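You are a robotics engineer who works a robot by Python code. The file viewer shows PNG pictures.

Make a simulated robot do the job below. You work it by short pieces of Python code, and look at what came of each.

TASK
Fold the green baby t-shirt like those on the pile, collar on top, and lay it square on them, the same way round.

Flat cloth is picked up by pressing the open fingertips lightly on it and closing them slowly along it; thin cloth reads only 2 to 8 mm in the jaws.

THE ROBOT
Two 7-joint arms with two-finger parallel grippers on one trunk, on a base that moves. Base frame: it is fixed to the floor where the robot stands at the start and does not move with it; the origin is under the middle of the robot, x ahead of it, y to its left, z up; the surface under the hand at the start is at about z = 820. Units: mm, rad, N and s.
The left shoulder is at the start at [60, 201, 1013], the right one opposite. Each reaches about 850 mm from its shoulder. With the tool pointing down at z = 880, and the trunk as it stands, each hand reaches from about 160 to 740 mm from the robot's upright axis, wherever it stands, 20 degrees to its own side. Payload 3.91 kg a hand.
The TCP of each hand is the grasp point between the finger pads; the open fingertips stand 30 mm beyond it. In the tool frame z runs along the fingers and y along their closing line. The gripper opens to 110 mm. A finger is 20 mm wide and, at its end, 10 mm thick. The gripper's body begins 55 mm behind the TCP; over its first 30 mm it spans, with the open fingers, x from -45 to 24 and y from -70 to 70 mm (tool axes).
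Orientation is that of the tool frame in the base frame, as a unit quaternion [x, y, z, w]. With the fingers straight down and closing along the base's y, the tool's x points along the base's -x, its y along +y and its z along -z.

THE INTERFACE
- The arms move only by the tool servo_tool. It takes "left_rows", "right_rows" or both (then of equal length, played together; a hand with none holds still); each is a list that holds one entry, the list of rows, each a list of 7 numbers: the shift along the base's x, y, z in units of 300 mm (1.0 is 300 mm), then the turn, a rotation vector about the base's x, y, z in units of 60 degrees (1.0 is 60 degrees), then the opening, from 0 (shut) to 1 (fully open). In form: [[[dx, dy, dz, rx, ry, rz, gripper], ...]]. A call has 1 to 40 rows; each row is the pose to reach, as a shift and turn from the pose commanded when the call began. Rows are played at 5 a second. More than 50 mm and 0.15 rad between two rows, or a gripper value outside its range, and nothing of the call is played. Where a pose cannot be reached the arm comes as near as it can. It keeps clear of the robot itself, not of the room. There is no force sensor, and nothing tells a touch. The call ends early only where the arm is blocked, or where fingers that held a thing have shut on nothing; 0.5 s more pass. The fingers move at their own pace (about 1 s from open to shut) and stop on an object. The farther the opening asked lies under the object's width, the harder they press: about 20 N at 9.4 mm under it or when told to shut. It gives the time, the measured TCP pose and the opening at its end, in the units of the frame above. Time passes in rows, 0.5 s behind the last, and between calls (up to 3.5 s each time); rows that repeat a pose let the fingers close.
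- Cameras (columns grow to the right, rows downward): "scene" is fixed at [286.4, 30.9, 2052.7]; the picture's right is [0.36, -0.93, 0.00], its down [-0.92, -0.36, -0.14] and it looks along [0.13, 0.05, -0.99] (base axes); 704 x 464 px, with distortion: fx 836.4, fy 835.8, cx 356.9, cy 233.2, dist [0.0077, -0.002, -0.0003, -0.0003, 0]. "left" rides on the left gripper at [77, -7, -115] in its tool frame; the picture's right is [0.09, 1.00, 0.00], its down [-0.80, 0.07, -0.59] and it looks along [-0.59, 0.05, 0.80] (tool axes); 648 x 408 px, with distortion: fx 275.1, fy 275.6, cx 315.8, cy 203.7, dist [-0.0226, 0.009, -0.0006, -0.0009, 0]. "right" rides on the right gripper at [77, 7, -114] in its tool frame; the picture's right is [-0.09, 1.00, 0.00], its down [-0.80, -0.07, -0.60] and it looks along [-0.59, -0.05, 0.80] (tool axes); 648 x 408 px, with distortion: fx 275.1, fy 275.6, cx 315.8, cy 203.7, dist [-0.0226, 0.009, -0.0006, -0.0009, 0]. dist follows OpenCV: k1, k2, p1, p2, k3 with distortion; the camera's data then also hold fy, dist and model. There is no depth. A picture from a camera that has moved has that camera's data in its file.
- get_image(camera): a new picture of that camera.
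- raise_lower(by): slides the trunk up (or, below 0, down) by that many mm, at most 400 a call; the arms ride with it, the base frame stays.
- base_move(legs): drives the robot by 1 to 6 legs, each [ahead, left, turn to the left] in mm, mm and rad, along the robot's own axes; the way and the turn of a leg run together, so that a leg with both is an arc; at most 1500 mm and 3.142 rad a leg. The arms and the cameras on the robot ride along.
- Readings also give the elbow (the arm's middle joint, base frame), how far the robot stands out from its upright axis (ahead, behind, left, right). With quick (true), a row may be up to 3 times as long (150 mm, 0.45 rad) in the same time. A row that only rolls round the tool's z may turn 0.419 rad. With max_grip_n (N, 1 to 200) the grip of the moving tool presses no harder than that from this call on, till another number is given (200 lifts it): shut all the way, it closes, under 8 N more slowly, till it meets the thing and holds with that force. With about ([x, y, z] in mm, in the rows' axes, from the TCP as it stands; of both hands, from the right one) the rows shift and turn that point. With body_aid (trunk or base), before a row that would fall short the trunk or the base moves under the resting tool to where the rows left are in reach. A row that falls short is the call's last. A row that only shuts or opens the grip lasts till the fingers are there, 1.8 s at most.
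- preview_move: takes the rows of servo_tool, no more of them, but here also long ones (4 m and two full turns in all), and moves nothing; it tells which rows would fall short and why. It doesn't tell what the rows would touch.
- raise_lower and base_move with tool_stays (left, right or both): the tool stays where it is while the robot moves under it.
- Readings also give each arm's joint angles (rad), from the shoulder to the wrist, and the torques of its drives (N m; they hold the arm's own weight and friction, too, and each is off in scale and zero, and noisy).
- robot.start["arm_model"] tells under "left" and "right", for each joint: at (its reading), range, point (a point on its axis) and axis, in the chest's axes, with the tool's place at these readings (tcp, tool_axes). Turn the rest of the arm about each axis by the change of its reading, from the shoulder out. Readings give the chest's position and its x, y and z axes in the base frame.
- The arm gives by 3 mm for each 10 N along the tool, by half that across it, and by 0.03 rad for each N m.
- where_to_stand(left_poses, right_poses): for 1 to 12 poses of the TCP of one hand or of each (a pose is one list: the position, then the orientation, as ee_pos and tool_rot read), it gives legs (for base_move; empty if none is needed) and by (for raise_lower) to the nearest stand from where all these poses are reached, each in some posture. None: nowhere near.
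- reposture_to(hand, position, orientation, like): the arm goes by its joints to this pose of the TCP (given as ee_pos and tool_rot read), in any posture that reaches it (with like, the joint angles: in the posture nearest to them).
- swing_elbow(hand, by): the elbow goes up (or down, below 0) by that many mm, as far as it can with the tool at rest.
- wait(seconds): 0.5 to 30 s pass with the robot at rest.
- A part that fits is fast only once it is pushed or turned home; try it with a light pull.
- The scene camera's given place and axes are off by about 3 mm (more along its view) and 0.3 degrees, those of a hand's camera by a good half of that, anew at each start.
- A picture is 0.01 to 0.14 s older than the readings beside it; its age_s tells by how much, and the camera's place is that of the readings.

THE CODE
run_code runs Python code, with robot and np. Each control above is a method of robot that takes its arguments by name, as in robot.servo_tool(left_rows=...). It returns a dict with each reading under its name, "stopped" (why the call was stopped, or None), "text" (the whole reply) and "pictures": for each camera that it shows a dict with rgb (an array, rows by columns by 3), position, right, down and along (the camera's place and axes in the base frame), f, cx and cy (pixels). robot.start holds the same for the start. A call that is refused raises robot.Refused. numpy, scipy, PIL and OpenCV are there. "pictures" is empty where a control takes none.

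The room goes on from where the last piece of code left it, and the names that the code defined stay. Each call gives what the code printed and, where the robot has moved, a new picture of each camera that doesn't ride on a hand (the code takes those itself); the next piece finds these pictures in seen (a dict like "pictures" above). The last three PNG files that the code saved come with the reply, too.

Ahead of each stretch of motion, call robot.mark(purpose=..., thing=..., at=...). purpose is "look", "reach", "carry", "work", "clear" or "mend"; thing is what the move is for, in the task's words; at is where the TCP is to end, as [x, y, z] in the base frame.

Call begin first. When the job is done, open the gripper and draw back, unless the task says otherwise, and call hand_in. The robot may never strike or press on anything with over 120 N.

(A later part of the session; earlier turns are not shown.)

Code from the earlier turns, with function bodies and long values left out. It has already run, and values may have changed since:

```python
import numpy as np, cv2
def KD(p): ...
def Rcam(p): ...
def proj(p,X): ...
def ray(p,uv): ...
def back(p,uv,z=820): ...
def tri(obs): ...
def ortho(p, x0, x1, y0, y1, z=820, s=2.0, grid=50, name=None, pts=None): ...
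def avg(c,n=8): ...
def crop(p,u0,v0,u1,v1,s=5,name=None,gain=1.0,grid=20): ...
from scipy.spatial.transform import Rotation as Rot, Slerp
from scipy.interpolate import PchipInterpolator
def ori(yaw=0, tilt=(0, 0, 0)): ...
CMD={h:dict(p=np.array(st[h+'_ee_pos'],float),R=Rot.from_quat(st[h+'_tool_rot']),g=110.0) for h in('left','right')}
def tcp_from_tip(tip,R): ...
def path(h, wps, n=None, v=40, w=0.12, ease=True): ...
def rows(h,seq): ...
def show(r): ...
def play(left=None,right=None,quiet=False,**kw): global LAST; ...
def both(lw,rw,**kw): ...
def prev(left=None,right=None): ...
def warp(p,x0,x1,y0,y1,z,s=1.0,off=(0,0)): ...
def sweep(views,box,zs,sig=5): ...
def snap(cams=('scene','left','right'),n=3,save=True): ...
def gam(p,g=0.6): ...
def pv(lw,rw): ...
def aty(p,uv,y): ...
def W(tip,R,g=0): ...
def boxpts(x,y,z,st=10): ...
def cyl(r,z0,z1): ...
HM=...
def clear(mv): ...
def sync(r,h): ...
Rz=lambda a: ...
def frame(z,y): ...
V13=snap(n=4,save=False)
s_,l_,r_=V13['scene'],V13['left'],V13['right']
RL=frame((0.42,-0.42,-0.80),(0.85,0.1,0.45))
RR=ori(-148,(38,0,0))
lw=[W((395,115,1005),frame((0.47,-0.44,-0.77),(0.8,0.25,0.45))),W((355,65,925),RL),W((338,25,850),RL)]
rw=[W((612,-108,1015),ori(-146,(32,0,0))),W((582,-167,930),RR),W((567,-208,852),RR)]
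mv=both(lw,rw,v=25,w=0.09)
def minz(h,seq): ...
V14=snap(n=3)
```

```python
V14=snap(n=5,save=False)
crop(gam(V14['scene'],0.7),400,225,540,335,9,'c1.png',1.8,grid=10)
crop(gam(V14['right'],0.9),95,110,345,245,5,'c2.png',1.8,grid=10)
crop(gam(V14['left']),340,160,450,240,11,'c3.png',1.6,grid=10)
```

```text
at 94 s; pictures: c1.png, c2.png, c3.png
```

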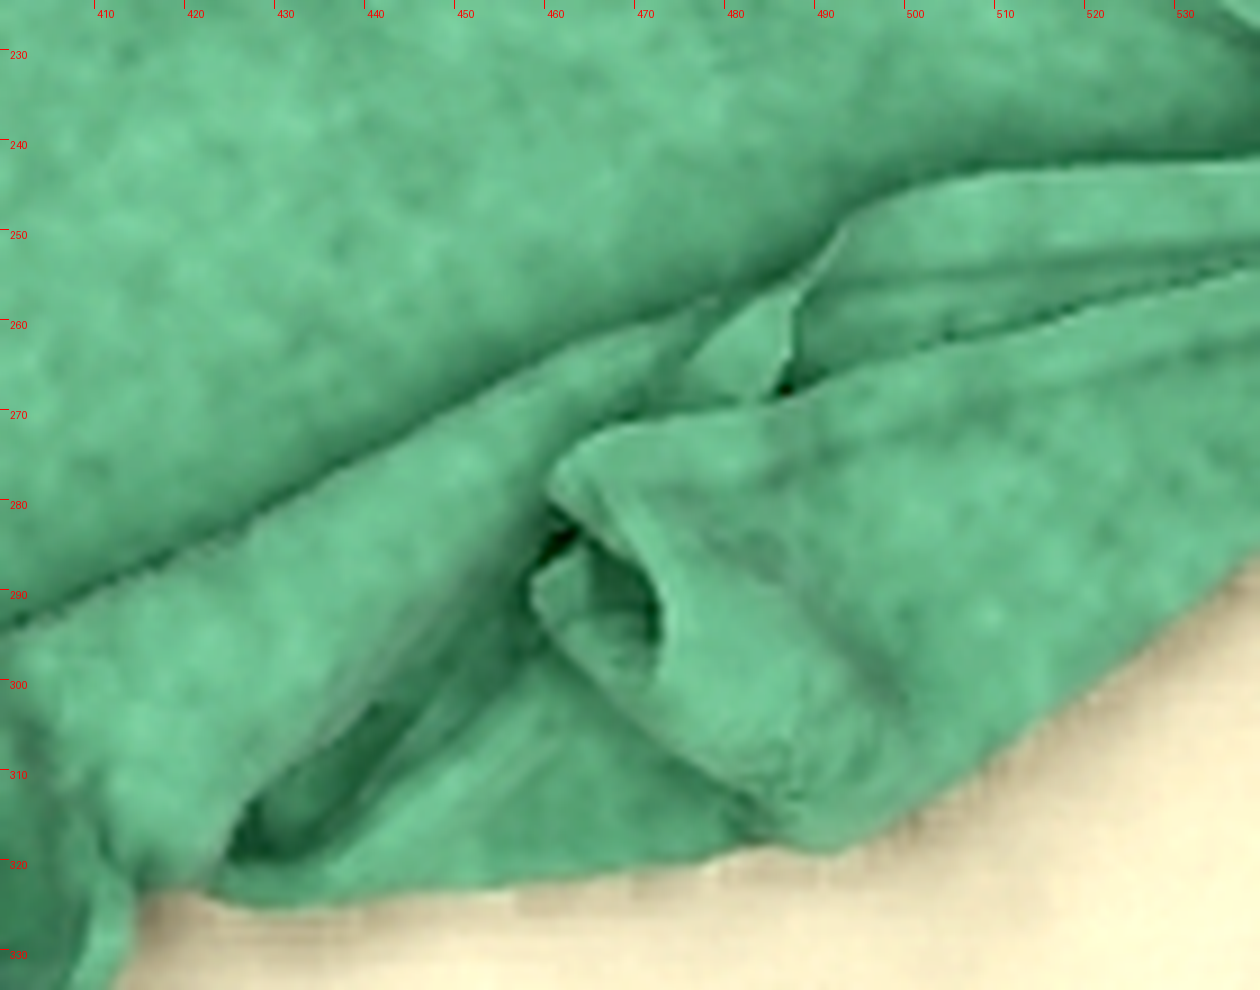

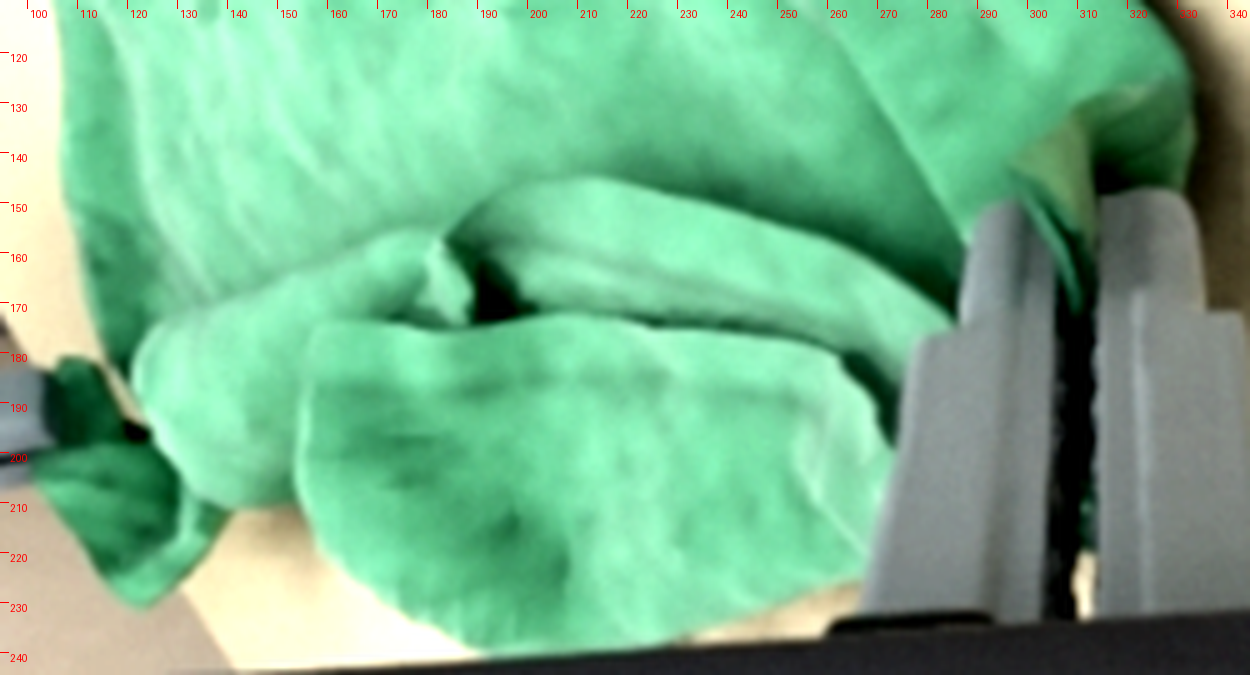

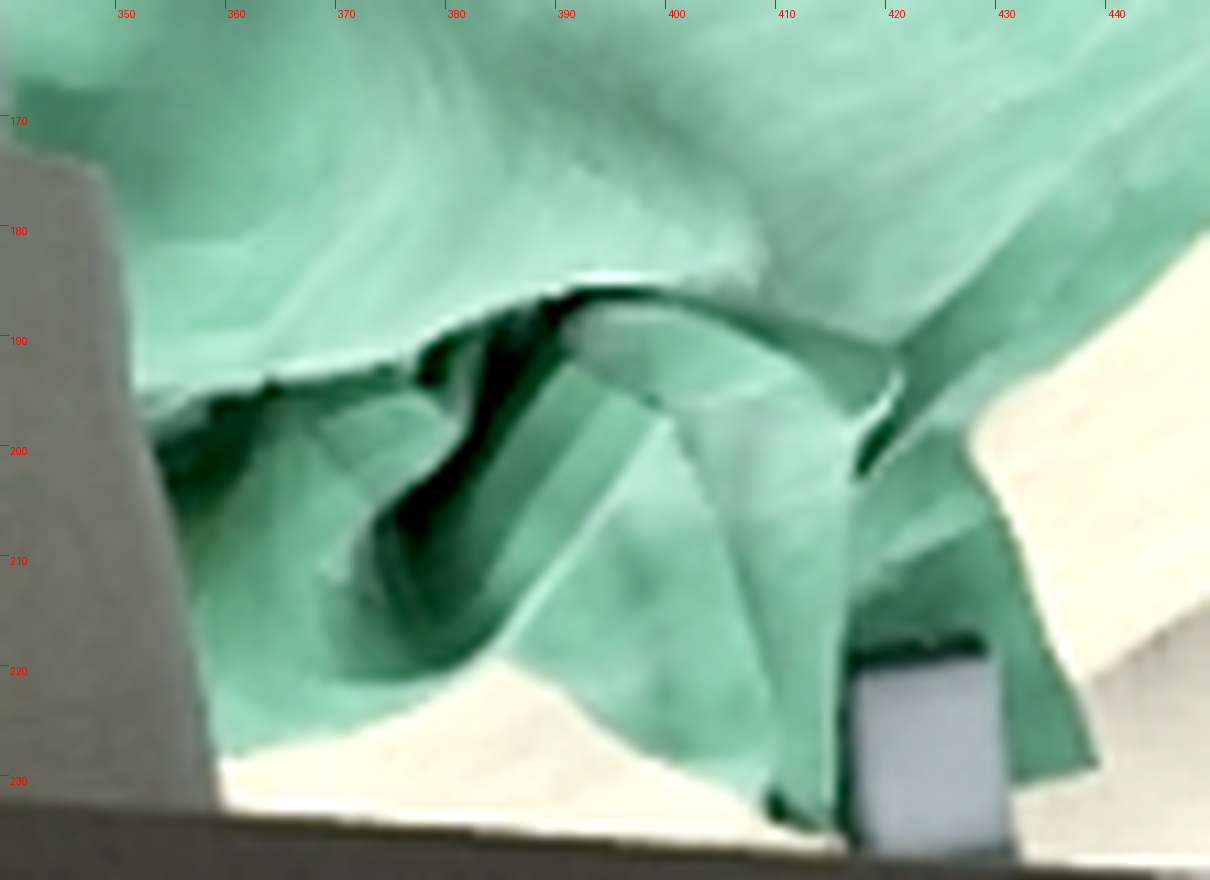

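```python
s_,l_,r_=V14['scene'],V14['left'],V14['right']
K,e=tri([(s_,(461,278)),(r_,(157,175)),(l_,(400,197))]); print(K,e)
print(tri([(s_,(459,290)),(l_,(381,197))]),tri([(s_,(487,258)),(r_,(183,157))]))
zt=RR.apply([0,0,1])
t0=np.array([569,-211,835.])
s1=path('right',[W(t0,RR,0)],n=2)+[W(t0,RR,18)]*3
robot.mark(purpose='clear',thing='hem corner of the green t-shirt',at=tcp_from_tip(t0-50*zt,RR).tolist())
r=play(right=s1+[W(t0-a*zt+[0,0,0.1*a],RR,18) for a in(12,30,50)])
s=path('right',[W((545,-200,925),ori(-130,(22,0,0)),35),W((446,-100,935),ori(-90),55)],v=35)
pr=prev(right=s)
if 'every row' in pr['text']:
    robot.mark(purpose='reach',thing='other hem corner of the green t-shirt',at=[446,-85,880])
    r=play(right=s)
    V15=snap(n=3)
    ortho(V15['scene'],250,750,-320,230,z=830,s=2.2,name='o1.png')
```

```text
[443.63554118 -68.67779832 854.27996282] [array([ 0.1, -1.7]), array([-1.3,  1.6]), array([-1.7, -0.8])]
(array([425.9768673 , -72.34209767, 848.22596503]), [array([-0.2, -1.1]), array([-1.4,  0.7])]) (array([483.73964355, -93.92986959, 849.24692532]), [array([-0.3, -0.9]), array([0.4, 1.5])])
left [324.0, 36.5, 874.1] err [-1.4 -1.1  0. ] rot err 0.004 w 2.6 elbow [353.0, 340.0, 1229.0]
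   q [0.321, 1.152, 0.513, 2.478, 0.333, -0.904, -2.131] tq [-3.66, -17.13, 3.36, 1.25, -1.02, -0.22, -0.17]
right [568.3, -260.5, 903.2] err [-0.7 -0.2  0.2] rot err 0.002 w 17.8 elbow [344.0, -319.0, 1275.0]
   q [0.216, 1.033, -0.295, 1.166, 0.595, 1.166, 1.897] tq [-6.79, -18.03, 0.95, -4.11, 0.49, 0.44, -0.05]
t 96.2 stopped None chest [2.7, -0.4, 1133.3]
every row is in reach
left [324.0, 37.1, 874.1] err [-1.4 -0.5  0. ] rot err 0.005 w 2.6 elbow [353.0, 340.0, 1229.0]
   q [0.321, 1.152, 0.513, 2.477, 0.333, -0.902, -2.133] tq [-3.59, -16.64, 3.38, 1.13, -1.02, -0.25, -0.18]
right [446.0, -100.1, 965.4] err [ 0.  -0.1  0.4] rot err 0.006 w 53.6 elbow [249.0, -155.0, 1410.0]
   q [-0.63, 0.766, -0.478, 1.824, -0.019, 0.698, 1.848] tq [-4.44, -12.68, 0.16, -3.95, -0.04, 0.04, -0.05]
t 99.8 stopped None chest [2.2, 0.4, 1133.3]
at 100 s; pictures: scene, left.png, right.png, o1.png
```

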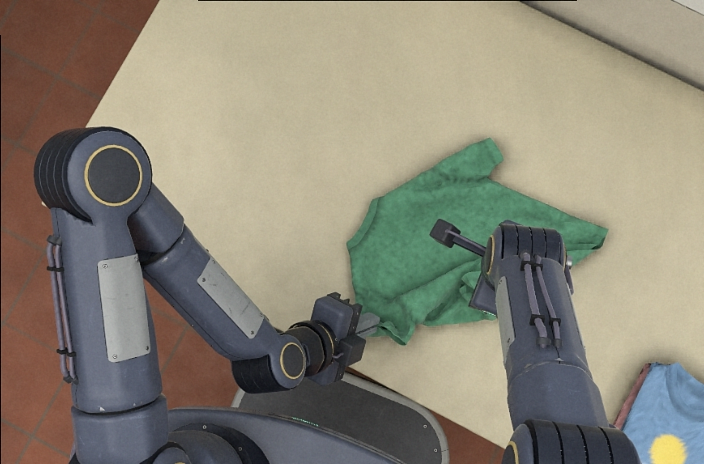

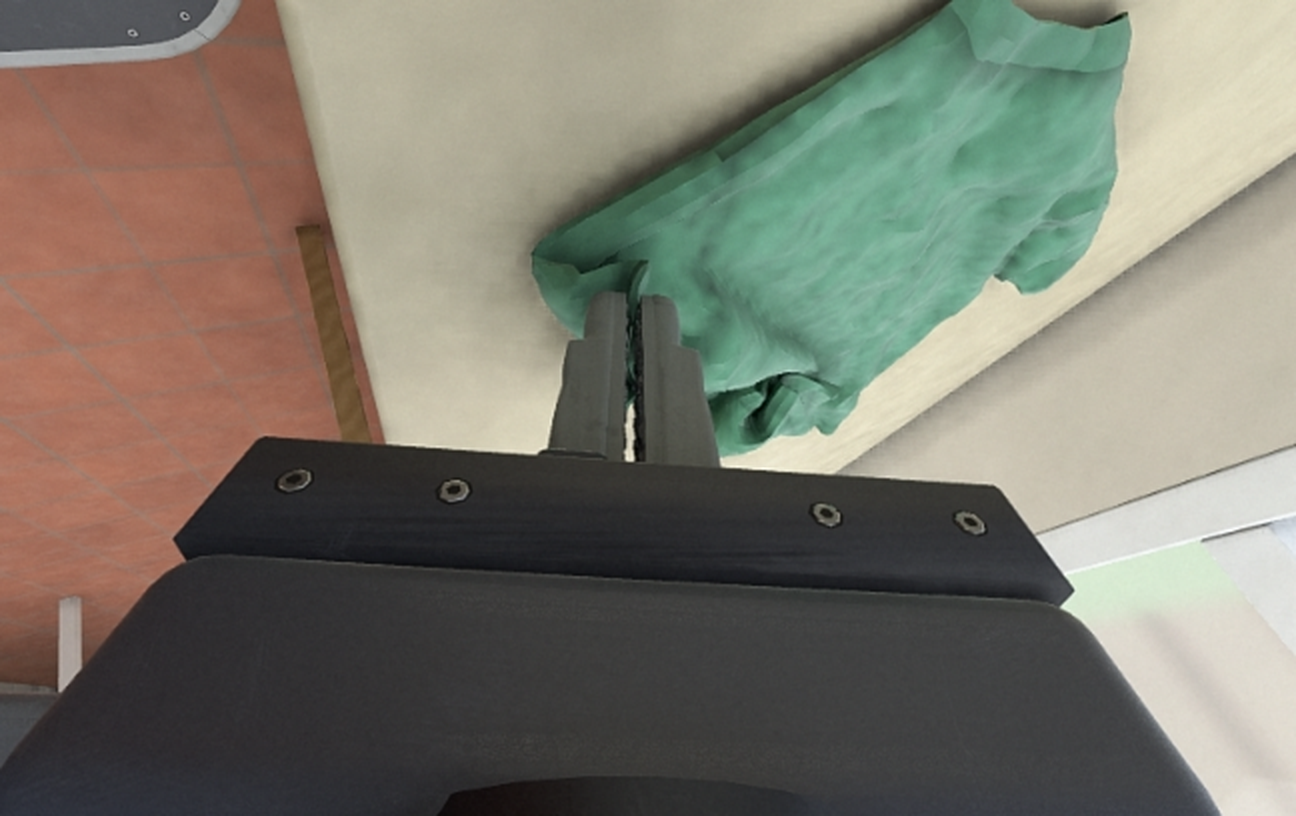

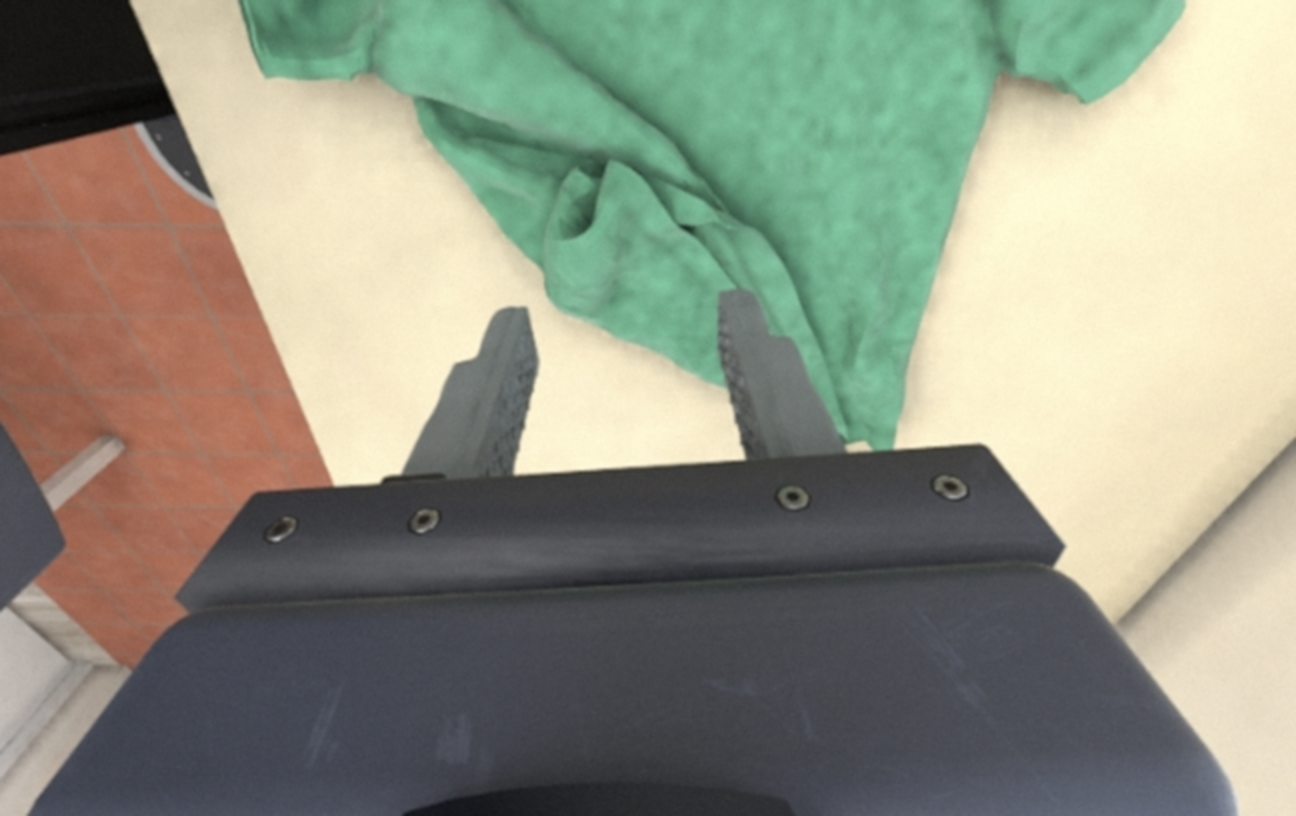

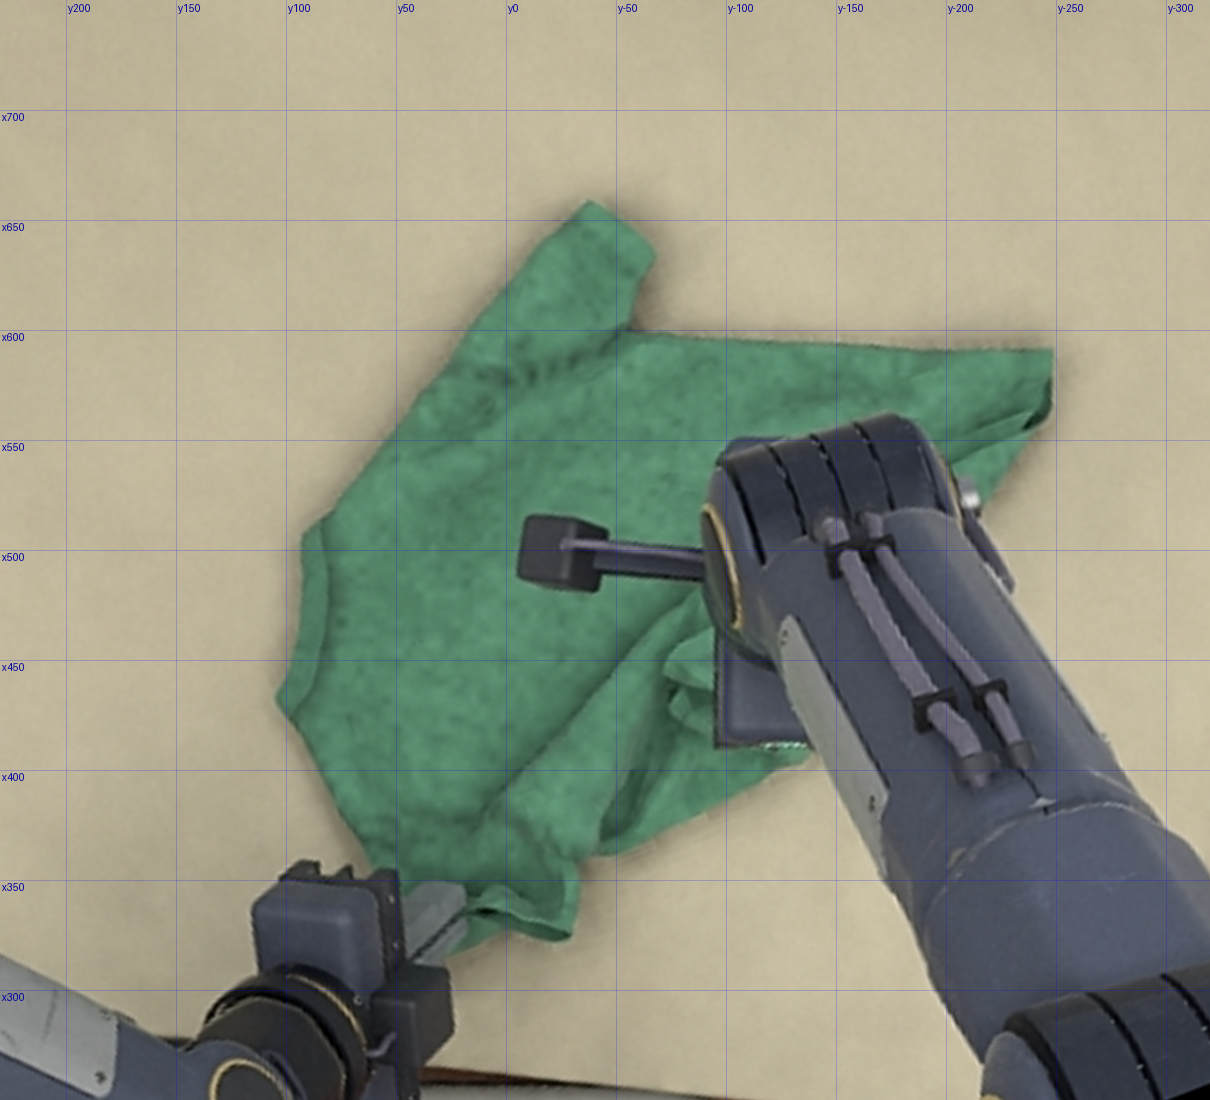

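```python
V15=snap(('right',),n=6,save=False)
crop(gam(V15['right'],0.8),255,55,395,175,9,'c1.png',1.9,grid=10)
ortho(V15['right'],380,530,-170,-20,z=852,s=7,grid=10,name='o2.png')
box=(380,540,-180,-20)
Z,C=sweep([(V14['scene'],(-1,-1)),(V15['right'],(0,0))],box,np.arange(815,885,1.0),sig=4)
print('y   ',np.arange(-40,-170,-10))
for x in range(520,385,-10):
    print(x,[int(Z[540-x,-20-y]) if C[540-x,-20-y]>.5 else 0 for y in range(-40,-170,-10)])
```

```text
y    [ -40  -50  -60  -70  -80  -90 -100 -110 -120 -130 -140 -150 -160]
520 [0, 829, 821, 827, 0, 830, 825, 0, 0, 883, 881, 882, 854]
510 [0, 825, 825, 837, 826, 823, 0, 877, 884, 884, 871, 864, 0]
500 [0, 857, 840, 838, 830, 0, 865, 870, 855, 0, 0, 0, 0]
490 [0, 815, 845, 821, 841, 855, 857, 851, 844, 839, 0, 0, 0]
480 [0, 848, 840, 837, 848, 856, 0, 847, 843, 838, 0, 842, 0]
470 [0, 0, 0, 846, 848, 853, 848, 844, 844, 842, 841, 0, 839]
460 [0, 0, 846, 852, 852, 853, 849, 846, 845, 841, 842, 845, 0]
450 [0, 848, 848, 859, 856, 855, 850, 846, 845, 0, 842, 0, 0]
440 [846, 846, 846, 853, 843, 851, 856, 849, 0, 837, 836, 0, 0]
430 [849, 847, 848, 845, 845, 848, 0, 862, 855, 858, 0, 0, 831]
420 [848, 849, 845, 835, 835, 837, 0, 0, 0, 853, 0, 825, 824]
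410 [0, 0, 840, 832, 836, 0, 847, 841, 0, 0, 831, 822, 815]
400 [853, 843, 836, 836, 836, 0, 0, 0, 824, 830, 832, 840, 0]
390 [0, 840, 833, 837, 835, 830, 828, 824, 822, 835, 819, 0, 0]
at 100 s; pictures: c1.png, o2.png
```

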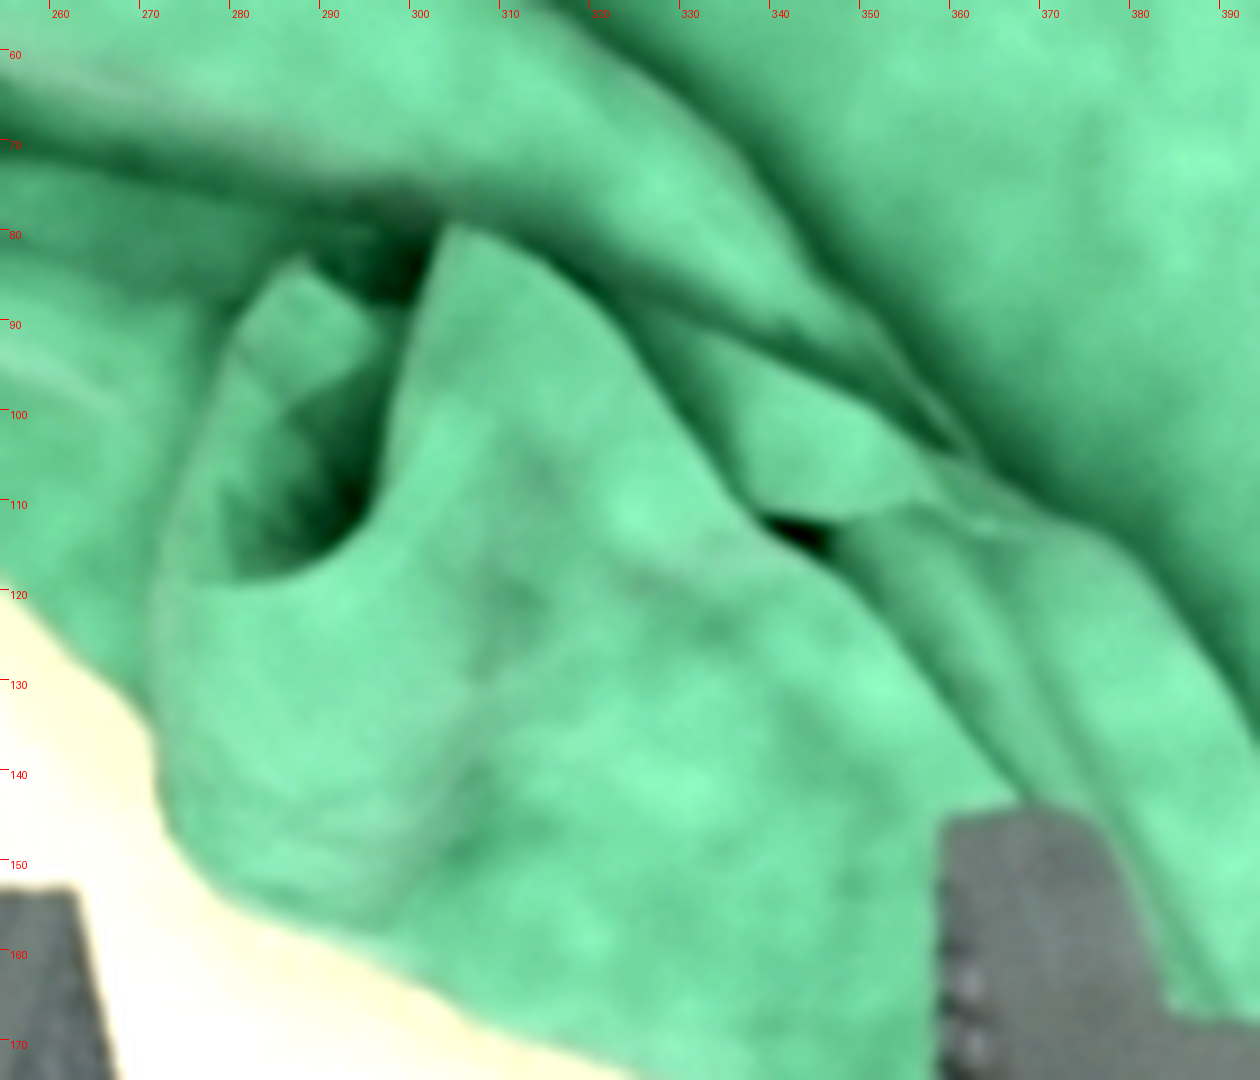

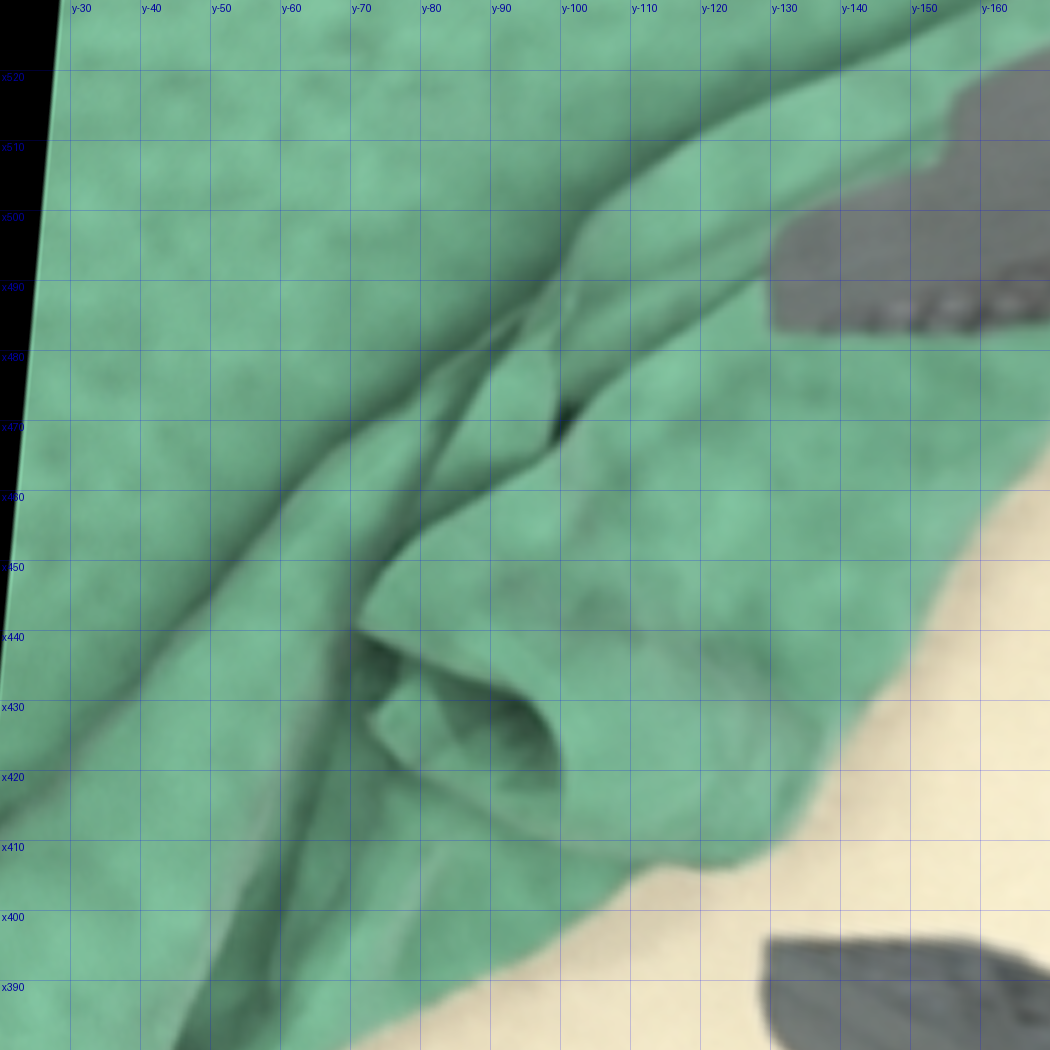

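```python
Rk=ori(-90,(0,-15,0)); Tk=np.array([435,-85,842.5]); zt=Rk.apply([0,0,1])
s=path('right',[W(Tk-30*zt,Rk,46),W(Tk,Rk,46)],v=20,w=0.08)+[W(Tk,Rk,g) for g in (38,30,22,14,6,0,0)]
pr=prev(right=s)
robot.mark(purpose='reach',thing='other hem corner of the green t-shirt',at=tcp_from_tip(Tk,Rk).tolist())
r=play(right=s)
V16=snap(('right','left'),n=3,save=False)
crop(gam(V16['right'],0.8),180,30,450,230,4,'c1.png',1.6,grid=10)
crop(gam(V16['left']),320,130,470,240,7,'c3.png',1.6,grid=10)
```

```text
every row is in reach
left [324.1, 37.3, 874.6] err [-1.3 -0.3  0.5] rot err 0.005 w 2.6 elbow [353.0, 340.0, 1230.0]
   q [0.321, 1.148, 0.513, 2.477, 0.335, -0.901, -2.133] tq [-3.78, -16.48, 3.1, 1.13, -1.01, -0.26, -0.18]
right [427.3, -85.1, 871.6] err [ 0.1 -0.1  0.1] rot err 0.003 w 4.1 elbow [277.0, -91.0, 1368.0]
   q [-0.703, 1.002, -0.51, 2.047, 0.003, 0.049, 1.958] tq [-4.66, -13.06, -0.47, -1.59, -0.06, -0.28, -0.04]
t 104.3 stopped None chest [2.2, 0.6, 1133.3]
at 104 s; pictures: scene, c1.png, c3.png
```

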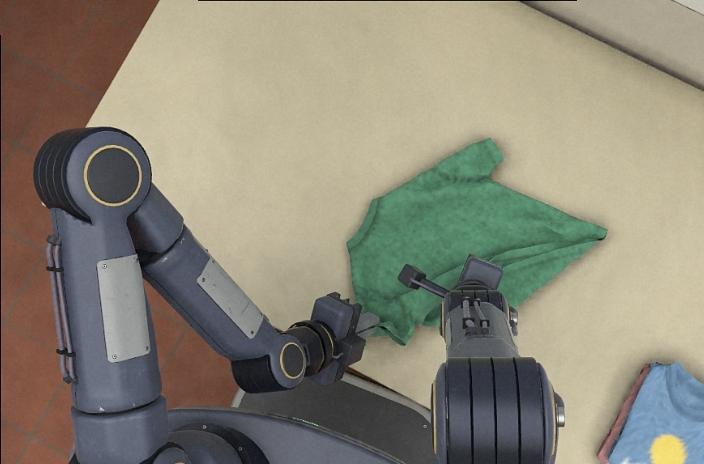

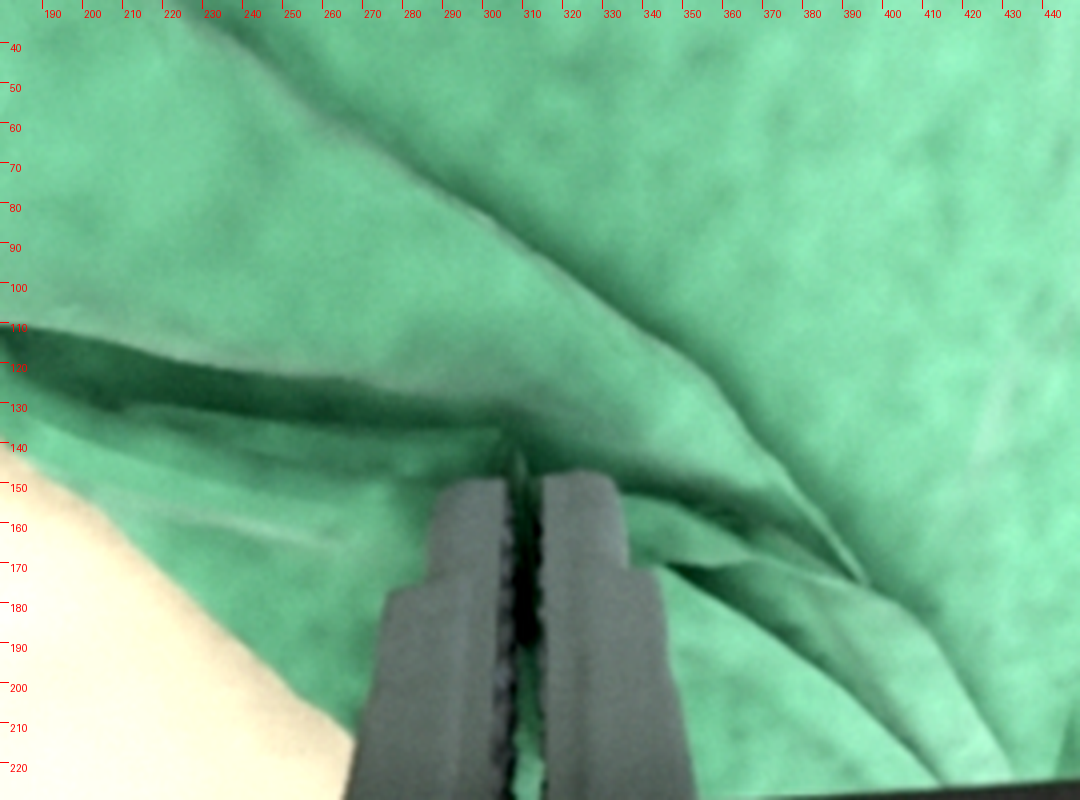

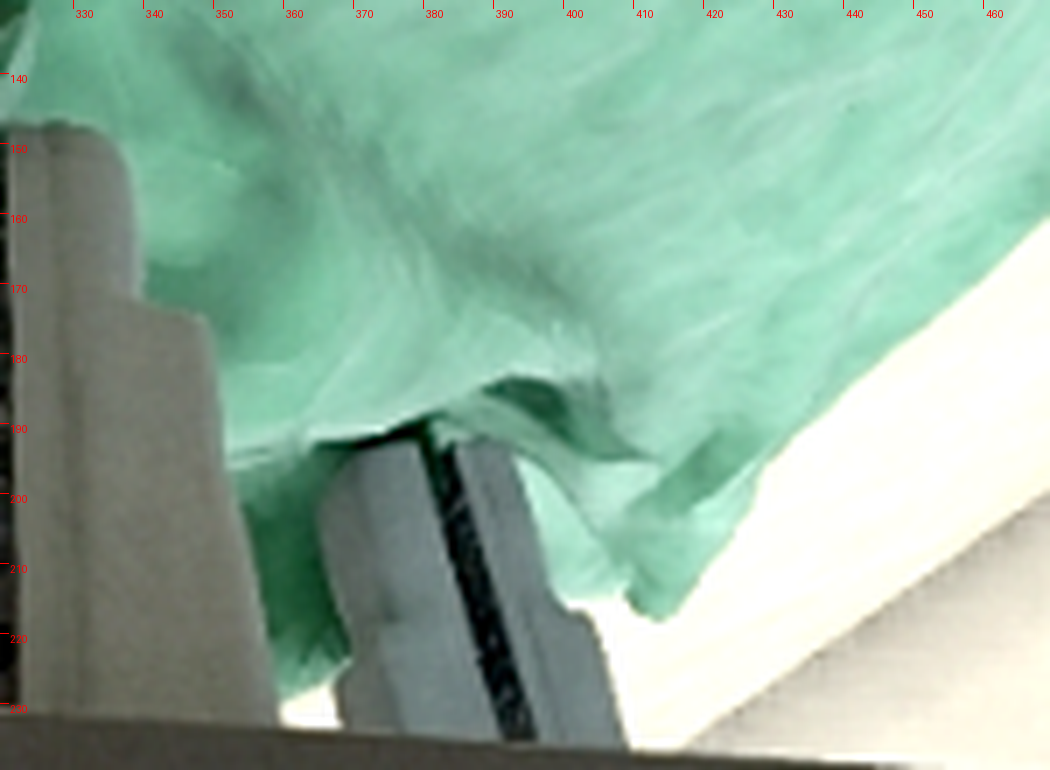

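```python
s=path('right',[W((420,-105,905),ori(-98,(0,-10,0))),W((385,-170,920),ori(-122,(5,-10,0))),W((352,-222,858),ori(-145,(15,-15,0)))],v=25,w=0.09)
pr=prev(right=s)
if 'every row' in pr['text']:
    robot.mark(purpose='work',thing='green t-shirt (open the folded-over corner)',at=s[-1][0].tolist())
    r=play(right=s)
    V17=snap(n=3)
    ortho(V17['scene'],250,750,-320,230,z=828,s=2.2,name='o1.png')
```

```text
every row is in reach
left [324.1, 35.4, 874.6] err [-1.3 -2.2  0.5] rot err 0.005 w 2.6 elbow [353.0, 340.0, 1230.0]
   q [0.321, 1.15, 0.513, 2.475, 0.333, -0.897, -2.133] tq [-2.89, -16.96, 2.35, 0.98, -0.24, -0.74, -0.2]
right [343.7, -229.5, 886.0] err [-0.6  0.2  0. ] rot err 0.006 w 4.1 elbow [227.0, -380.0, 1367.0]
   q [0.483, 0.59, 0.101, 2.358, 0.295, -0.079, 1.782] tq [-2.14, -11.53, 0.9, -0.74, -0.08, -0.74, -0.08]
t 107.9 stopped None chest [2.0, -0.6, 1133.3]
at 108 s; pictures: scene, left.png, right.png, o1.png
```

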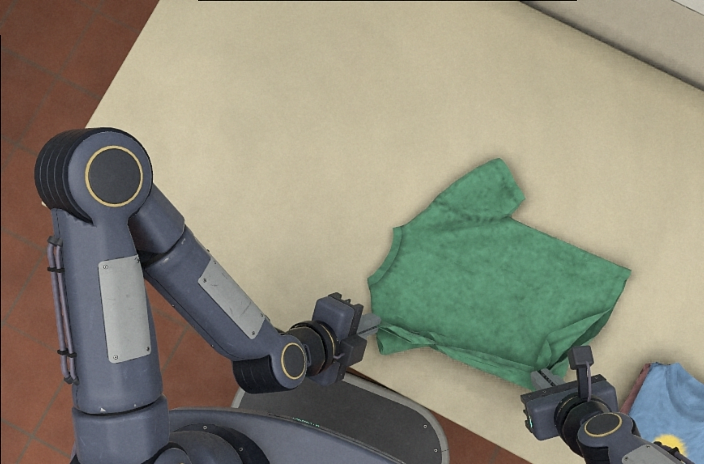

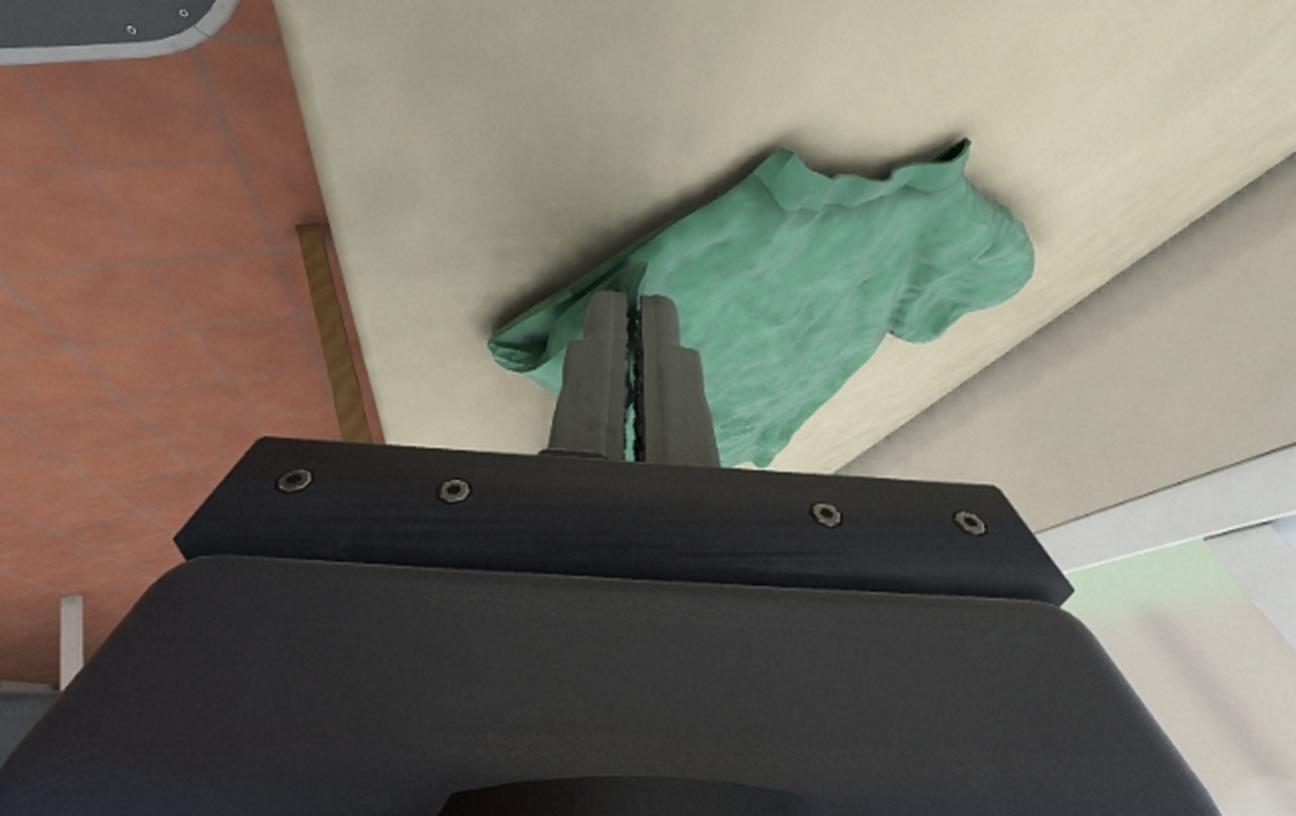

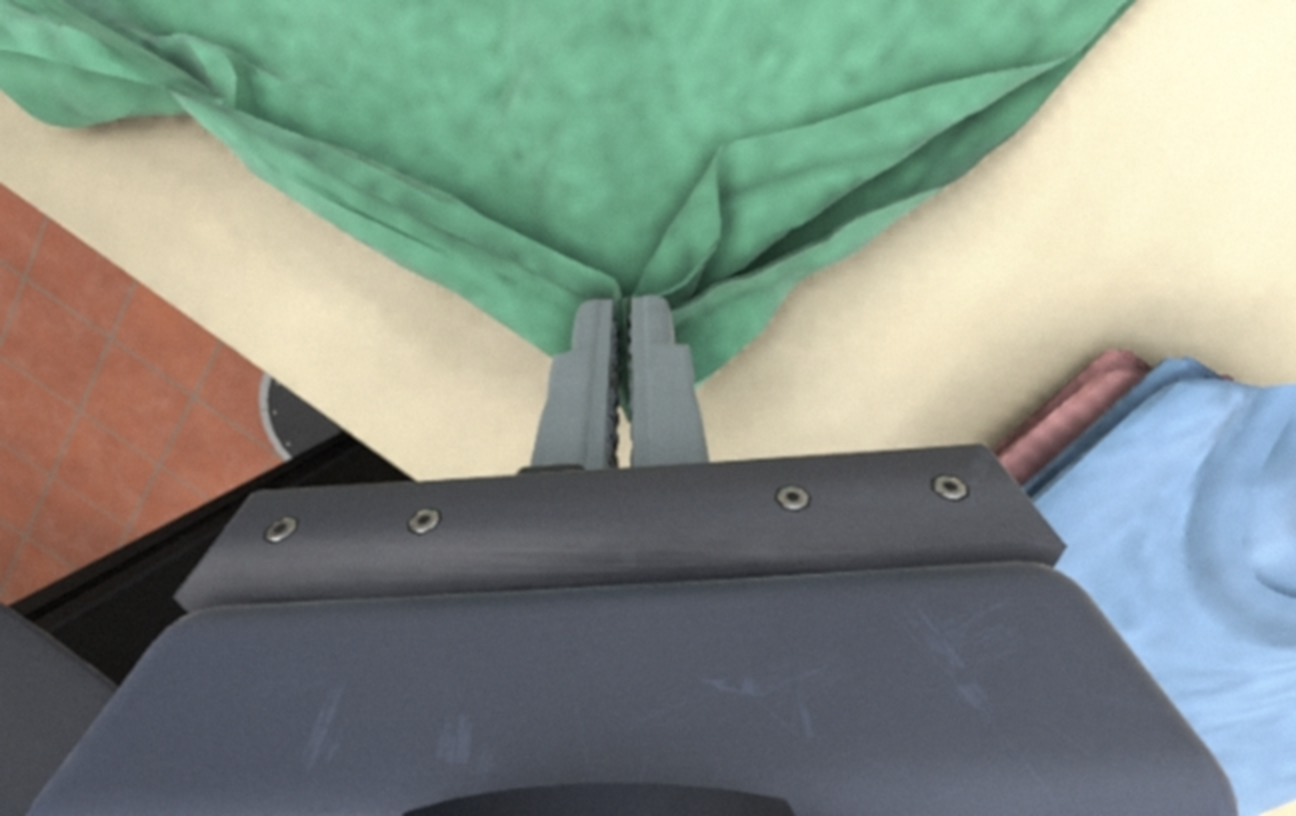

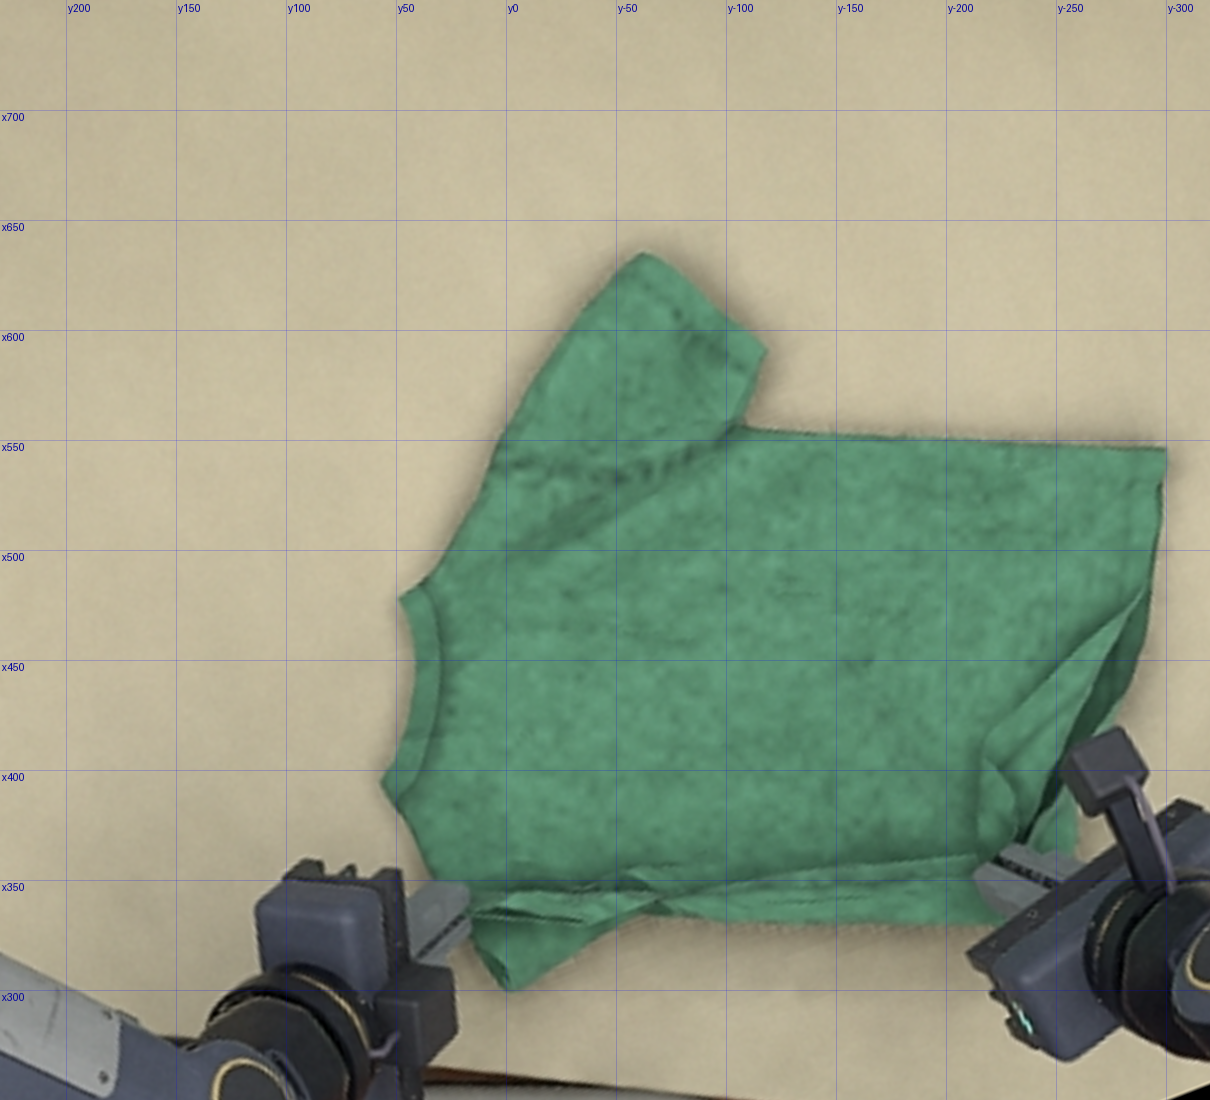

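```python
lw=[W((340,0,890),frame((0.3,-0.18,-0.93),(0.9,0.1,0.3))),W((368,-32,925),frame((0.05,0.12,-0.99),(1,0,0))),W((425,-46,900),frame((-0.2,0.28,-0.94),(1,0,-0.2))),W((460,-50,852),frame((-0.38,0.35,-0.86),(0.9,-0.1,-0.4)))]
rw=[W((349,-235,864),ori(-158,(12,-12,0))),W((351,-260,868),ori(-178,(10,-8,0))),W((368,-272,862),ori(-195,(8,-2,0))),W((385,-276,848),ori(-205,(8,3,0)))]
def both2(lw,rw,ns):
    # same waypoint times for both hands; ns rows per leg
    t=np.r_[0,np.cumsum(ns)]; out={}
    for h,wps in(('left',lw),('right',rw)):
        c=CMD[h]; ps=np.array([c['p']]+[w[0] for w in wps]); Rs=[c['R']]+[w[1] for w in wps]; gs=[c['g']]+[w[2] for w in wps]
        tt=np.arange(1,t[-1]+1)
        pp=PchipInterpolator(t,ps)(tt) if len(t)>2 else ps[0]+(ps[1]-ps[0])*(tt/t[-1])[:,None]
        RR_=Slerp(t,Rot.concatenate(Rs))(tt); gg=np.interp(tt,t,gs)
        out[h]=[(pp[i],RR_[i],gg[i]) for i in range(len(tt))]
    return out
def tips(mv): return [int(np.linalg.norm(a[0]+a[1].apply([0,0,30])-b[0]-b[1].apply([0,0,30]))) for a,b in zip(mv['left'],mv['right'])]
mv=both2(lw,rw,[4,5,4,5]); print(tips(mv),clear(mv),minz('right',mv['right']),minz('left',mv['left'])); pr=prev(**mv)
```

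```text
[243, 240, 238, 236, 235, 234, 234, 235, 235, 235, 234, 235, 236, 236, 236, 237, 237, 238] [183, 171, 161, 152, 145, 139, 133, 128, 123, 115, 109, 101, 95, 95, 95, 95, 95, 94] 919 882
every row is in reach
at 108 s; pictures: scene
```

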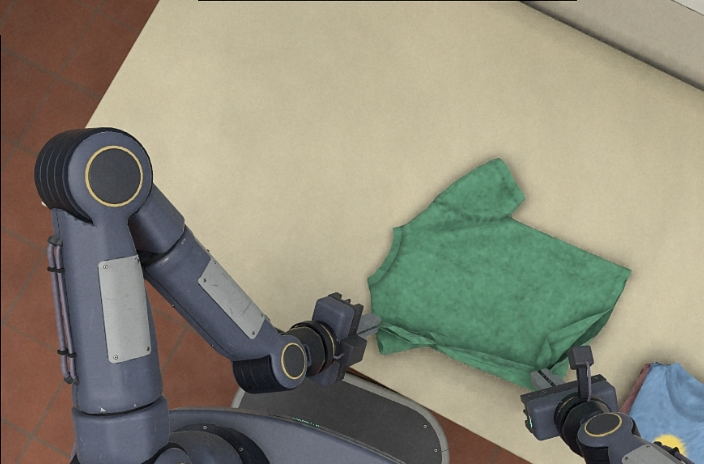

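```python
robot.mark(purpose='work',thing='green t-shirt (fold the near side in)',at=lw[-1][0].tolist())
r=play(left=mv['left'][:9],right=mv['right'][:9])
V18=snap(n=3)
ortho(V18['scene'],250,750,-370,180,z=828,s=2.2,name='o1.png')
```

```text
left [365.5, -37.0, 955.1] err [-1.  -1.4  0.4] rot err 0.002 w 2.6 elbow [131.0, -24.0, 1375.0]
   q [-1.335, 1.112, -0.848, 1.84, 0.524, 0.784, -1.286] tq [-1.51, -19.4, -1.81, -3.16, -0.78, -0.06, -0.21]
right [346.4, -265.9, 897.3] err [-0.4 -0.7  0. ] rot err 0.003 w 4.1 elbow [240.0, -304.0, 1401.0]
   q [0.026, 0.56, -0.421, 2.264, 0.588, 0.194, 2.145] tq [-2.63, -9.91, 0.21, -1.06, 0.1, -0.38, -0.05]
t 111.3 stopped None chest [1.6, -1.3, 1133.1]
at 111 s; pictures: scene, left.png, right.png, o1.png
```

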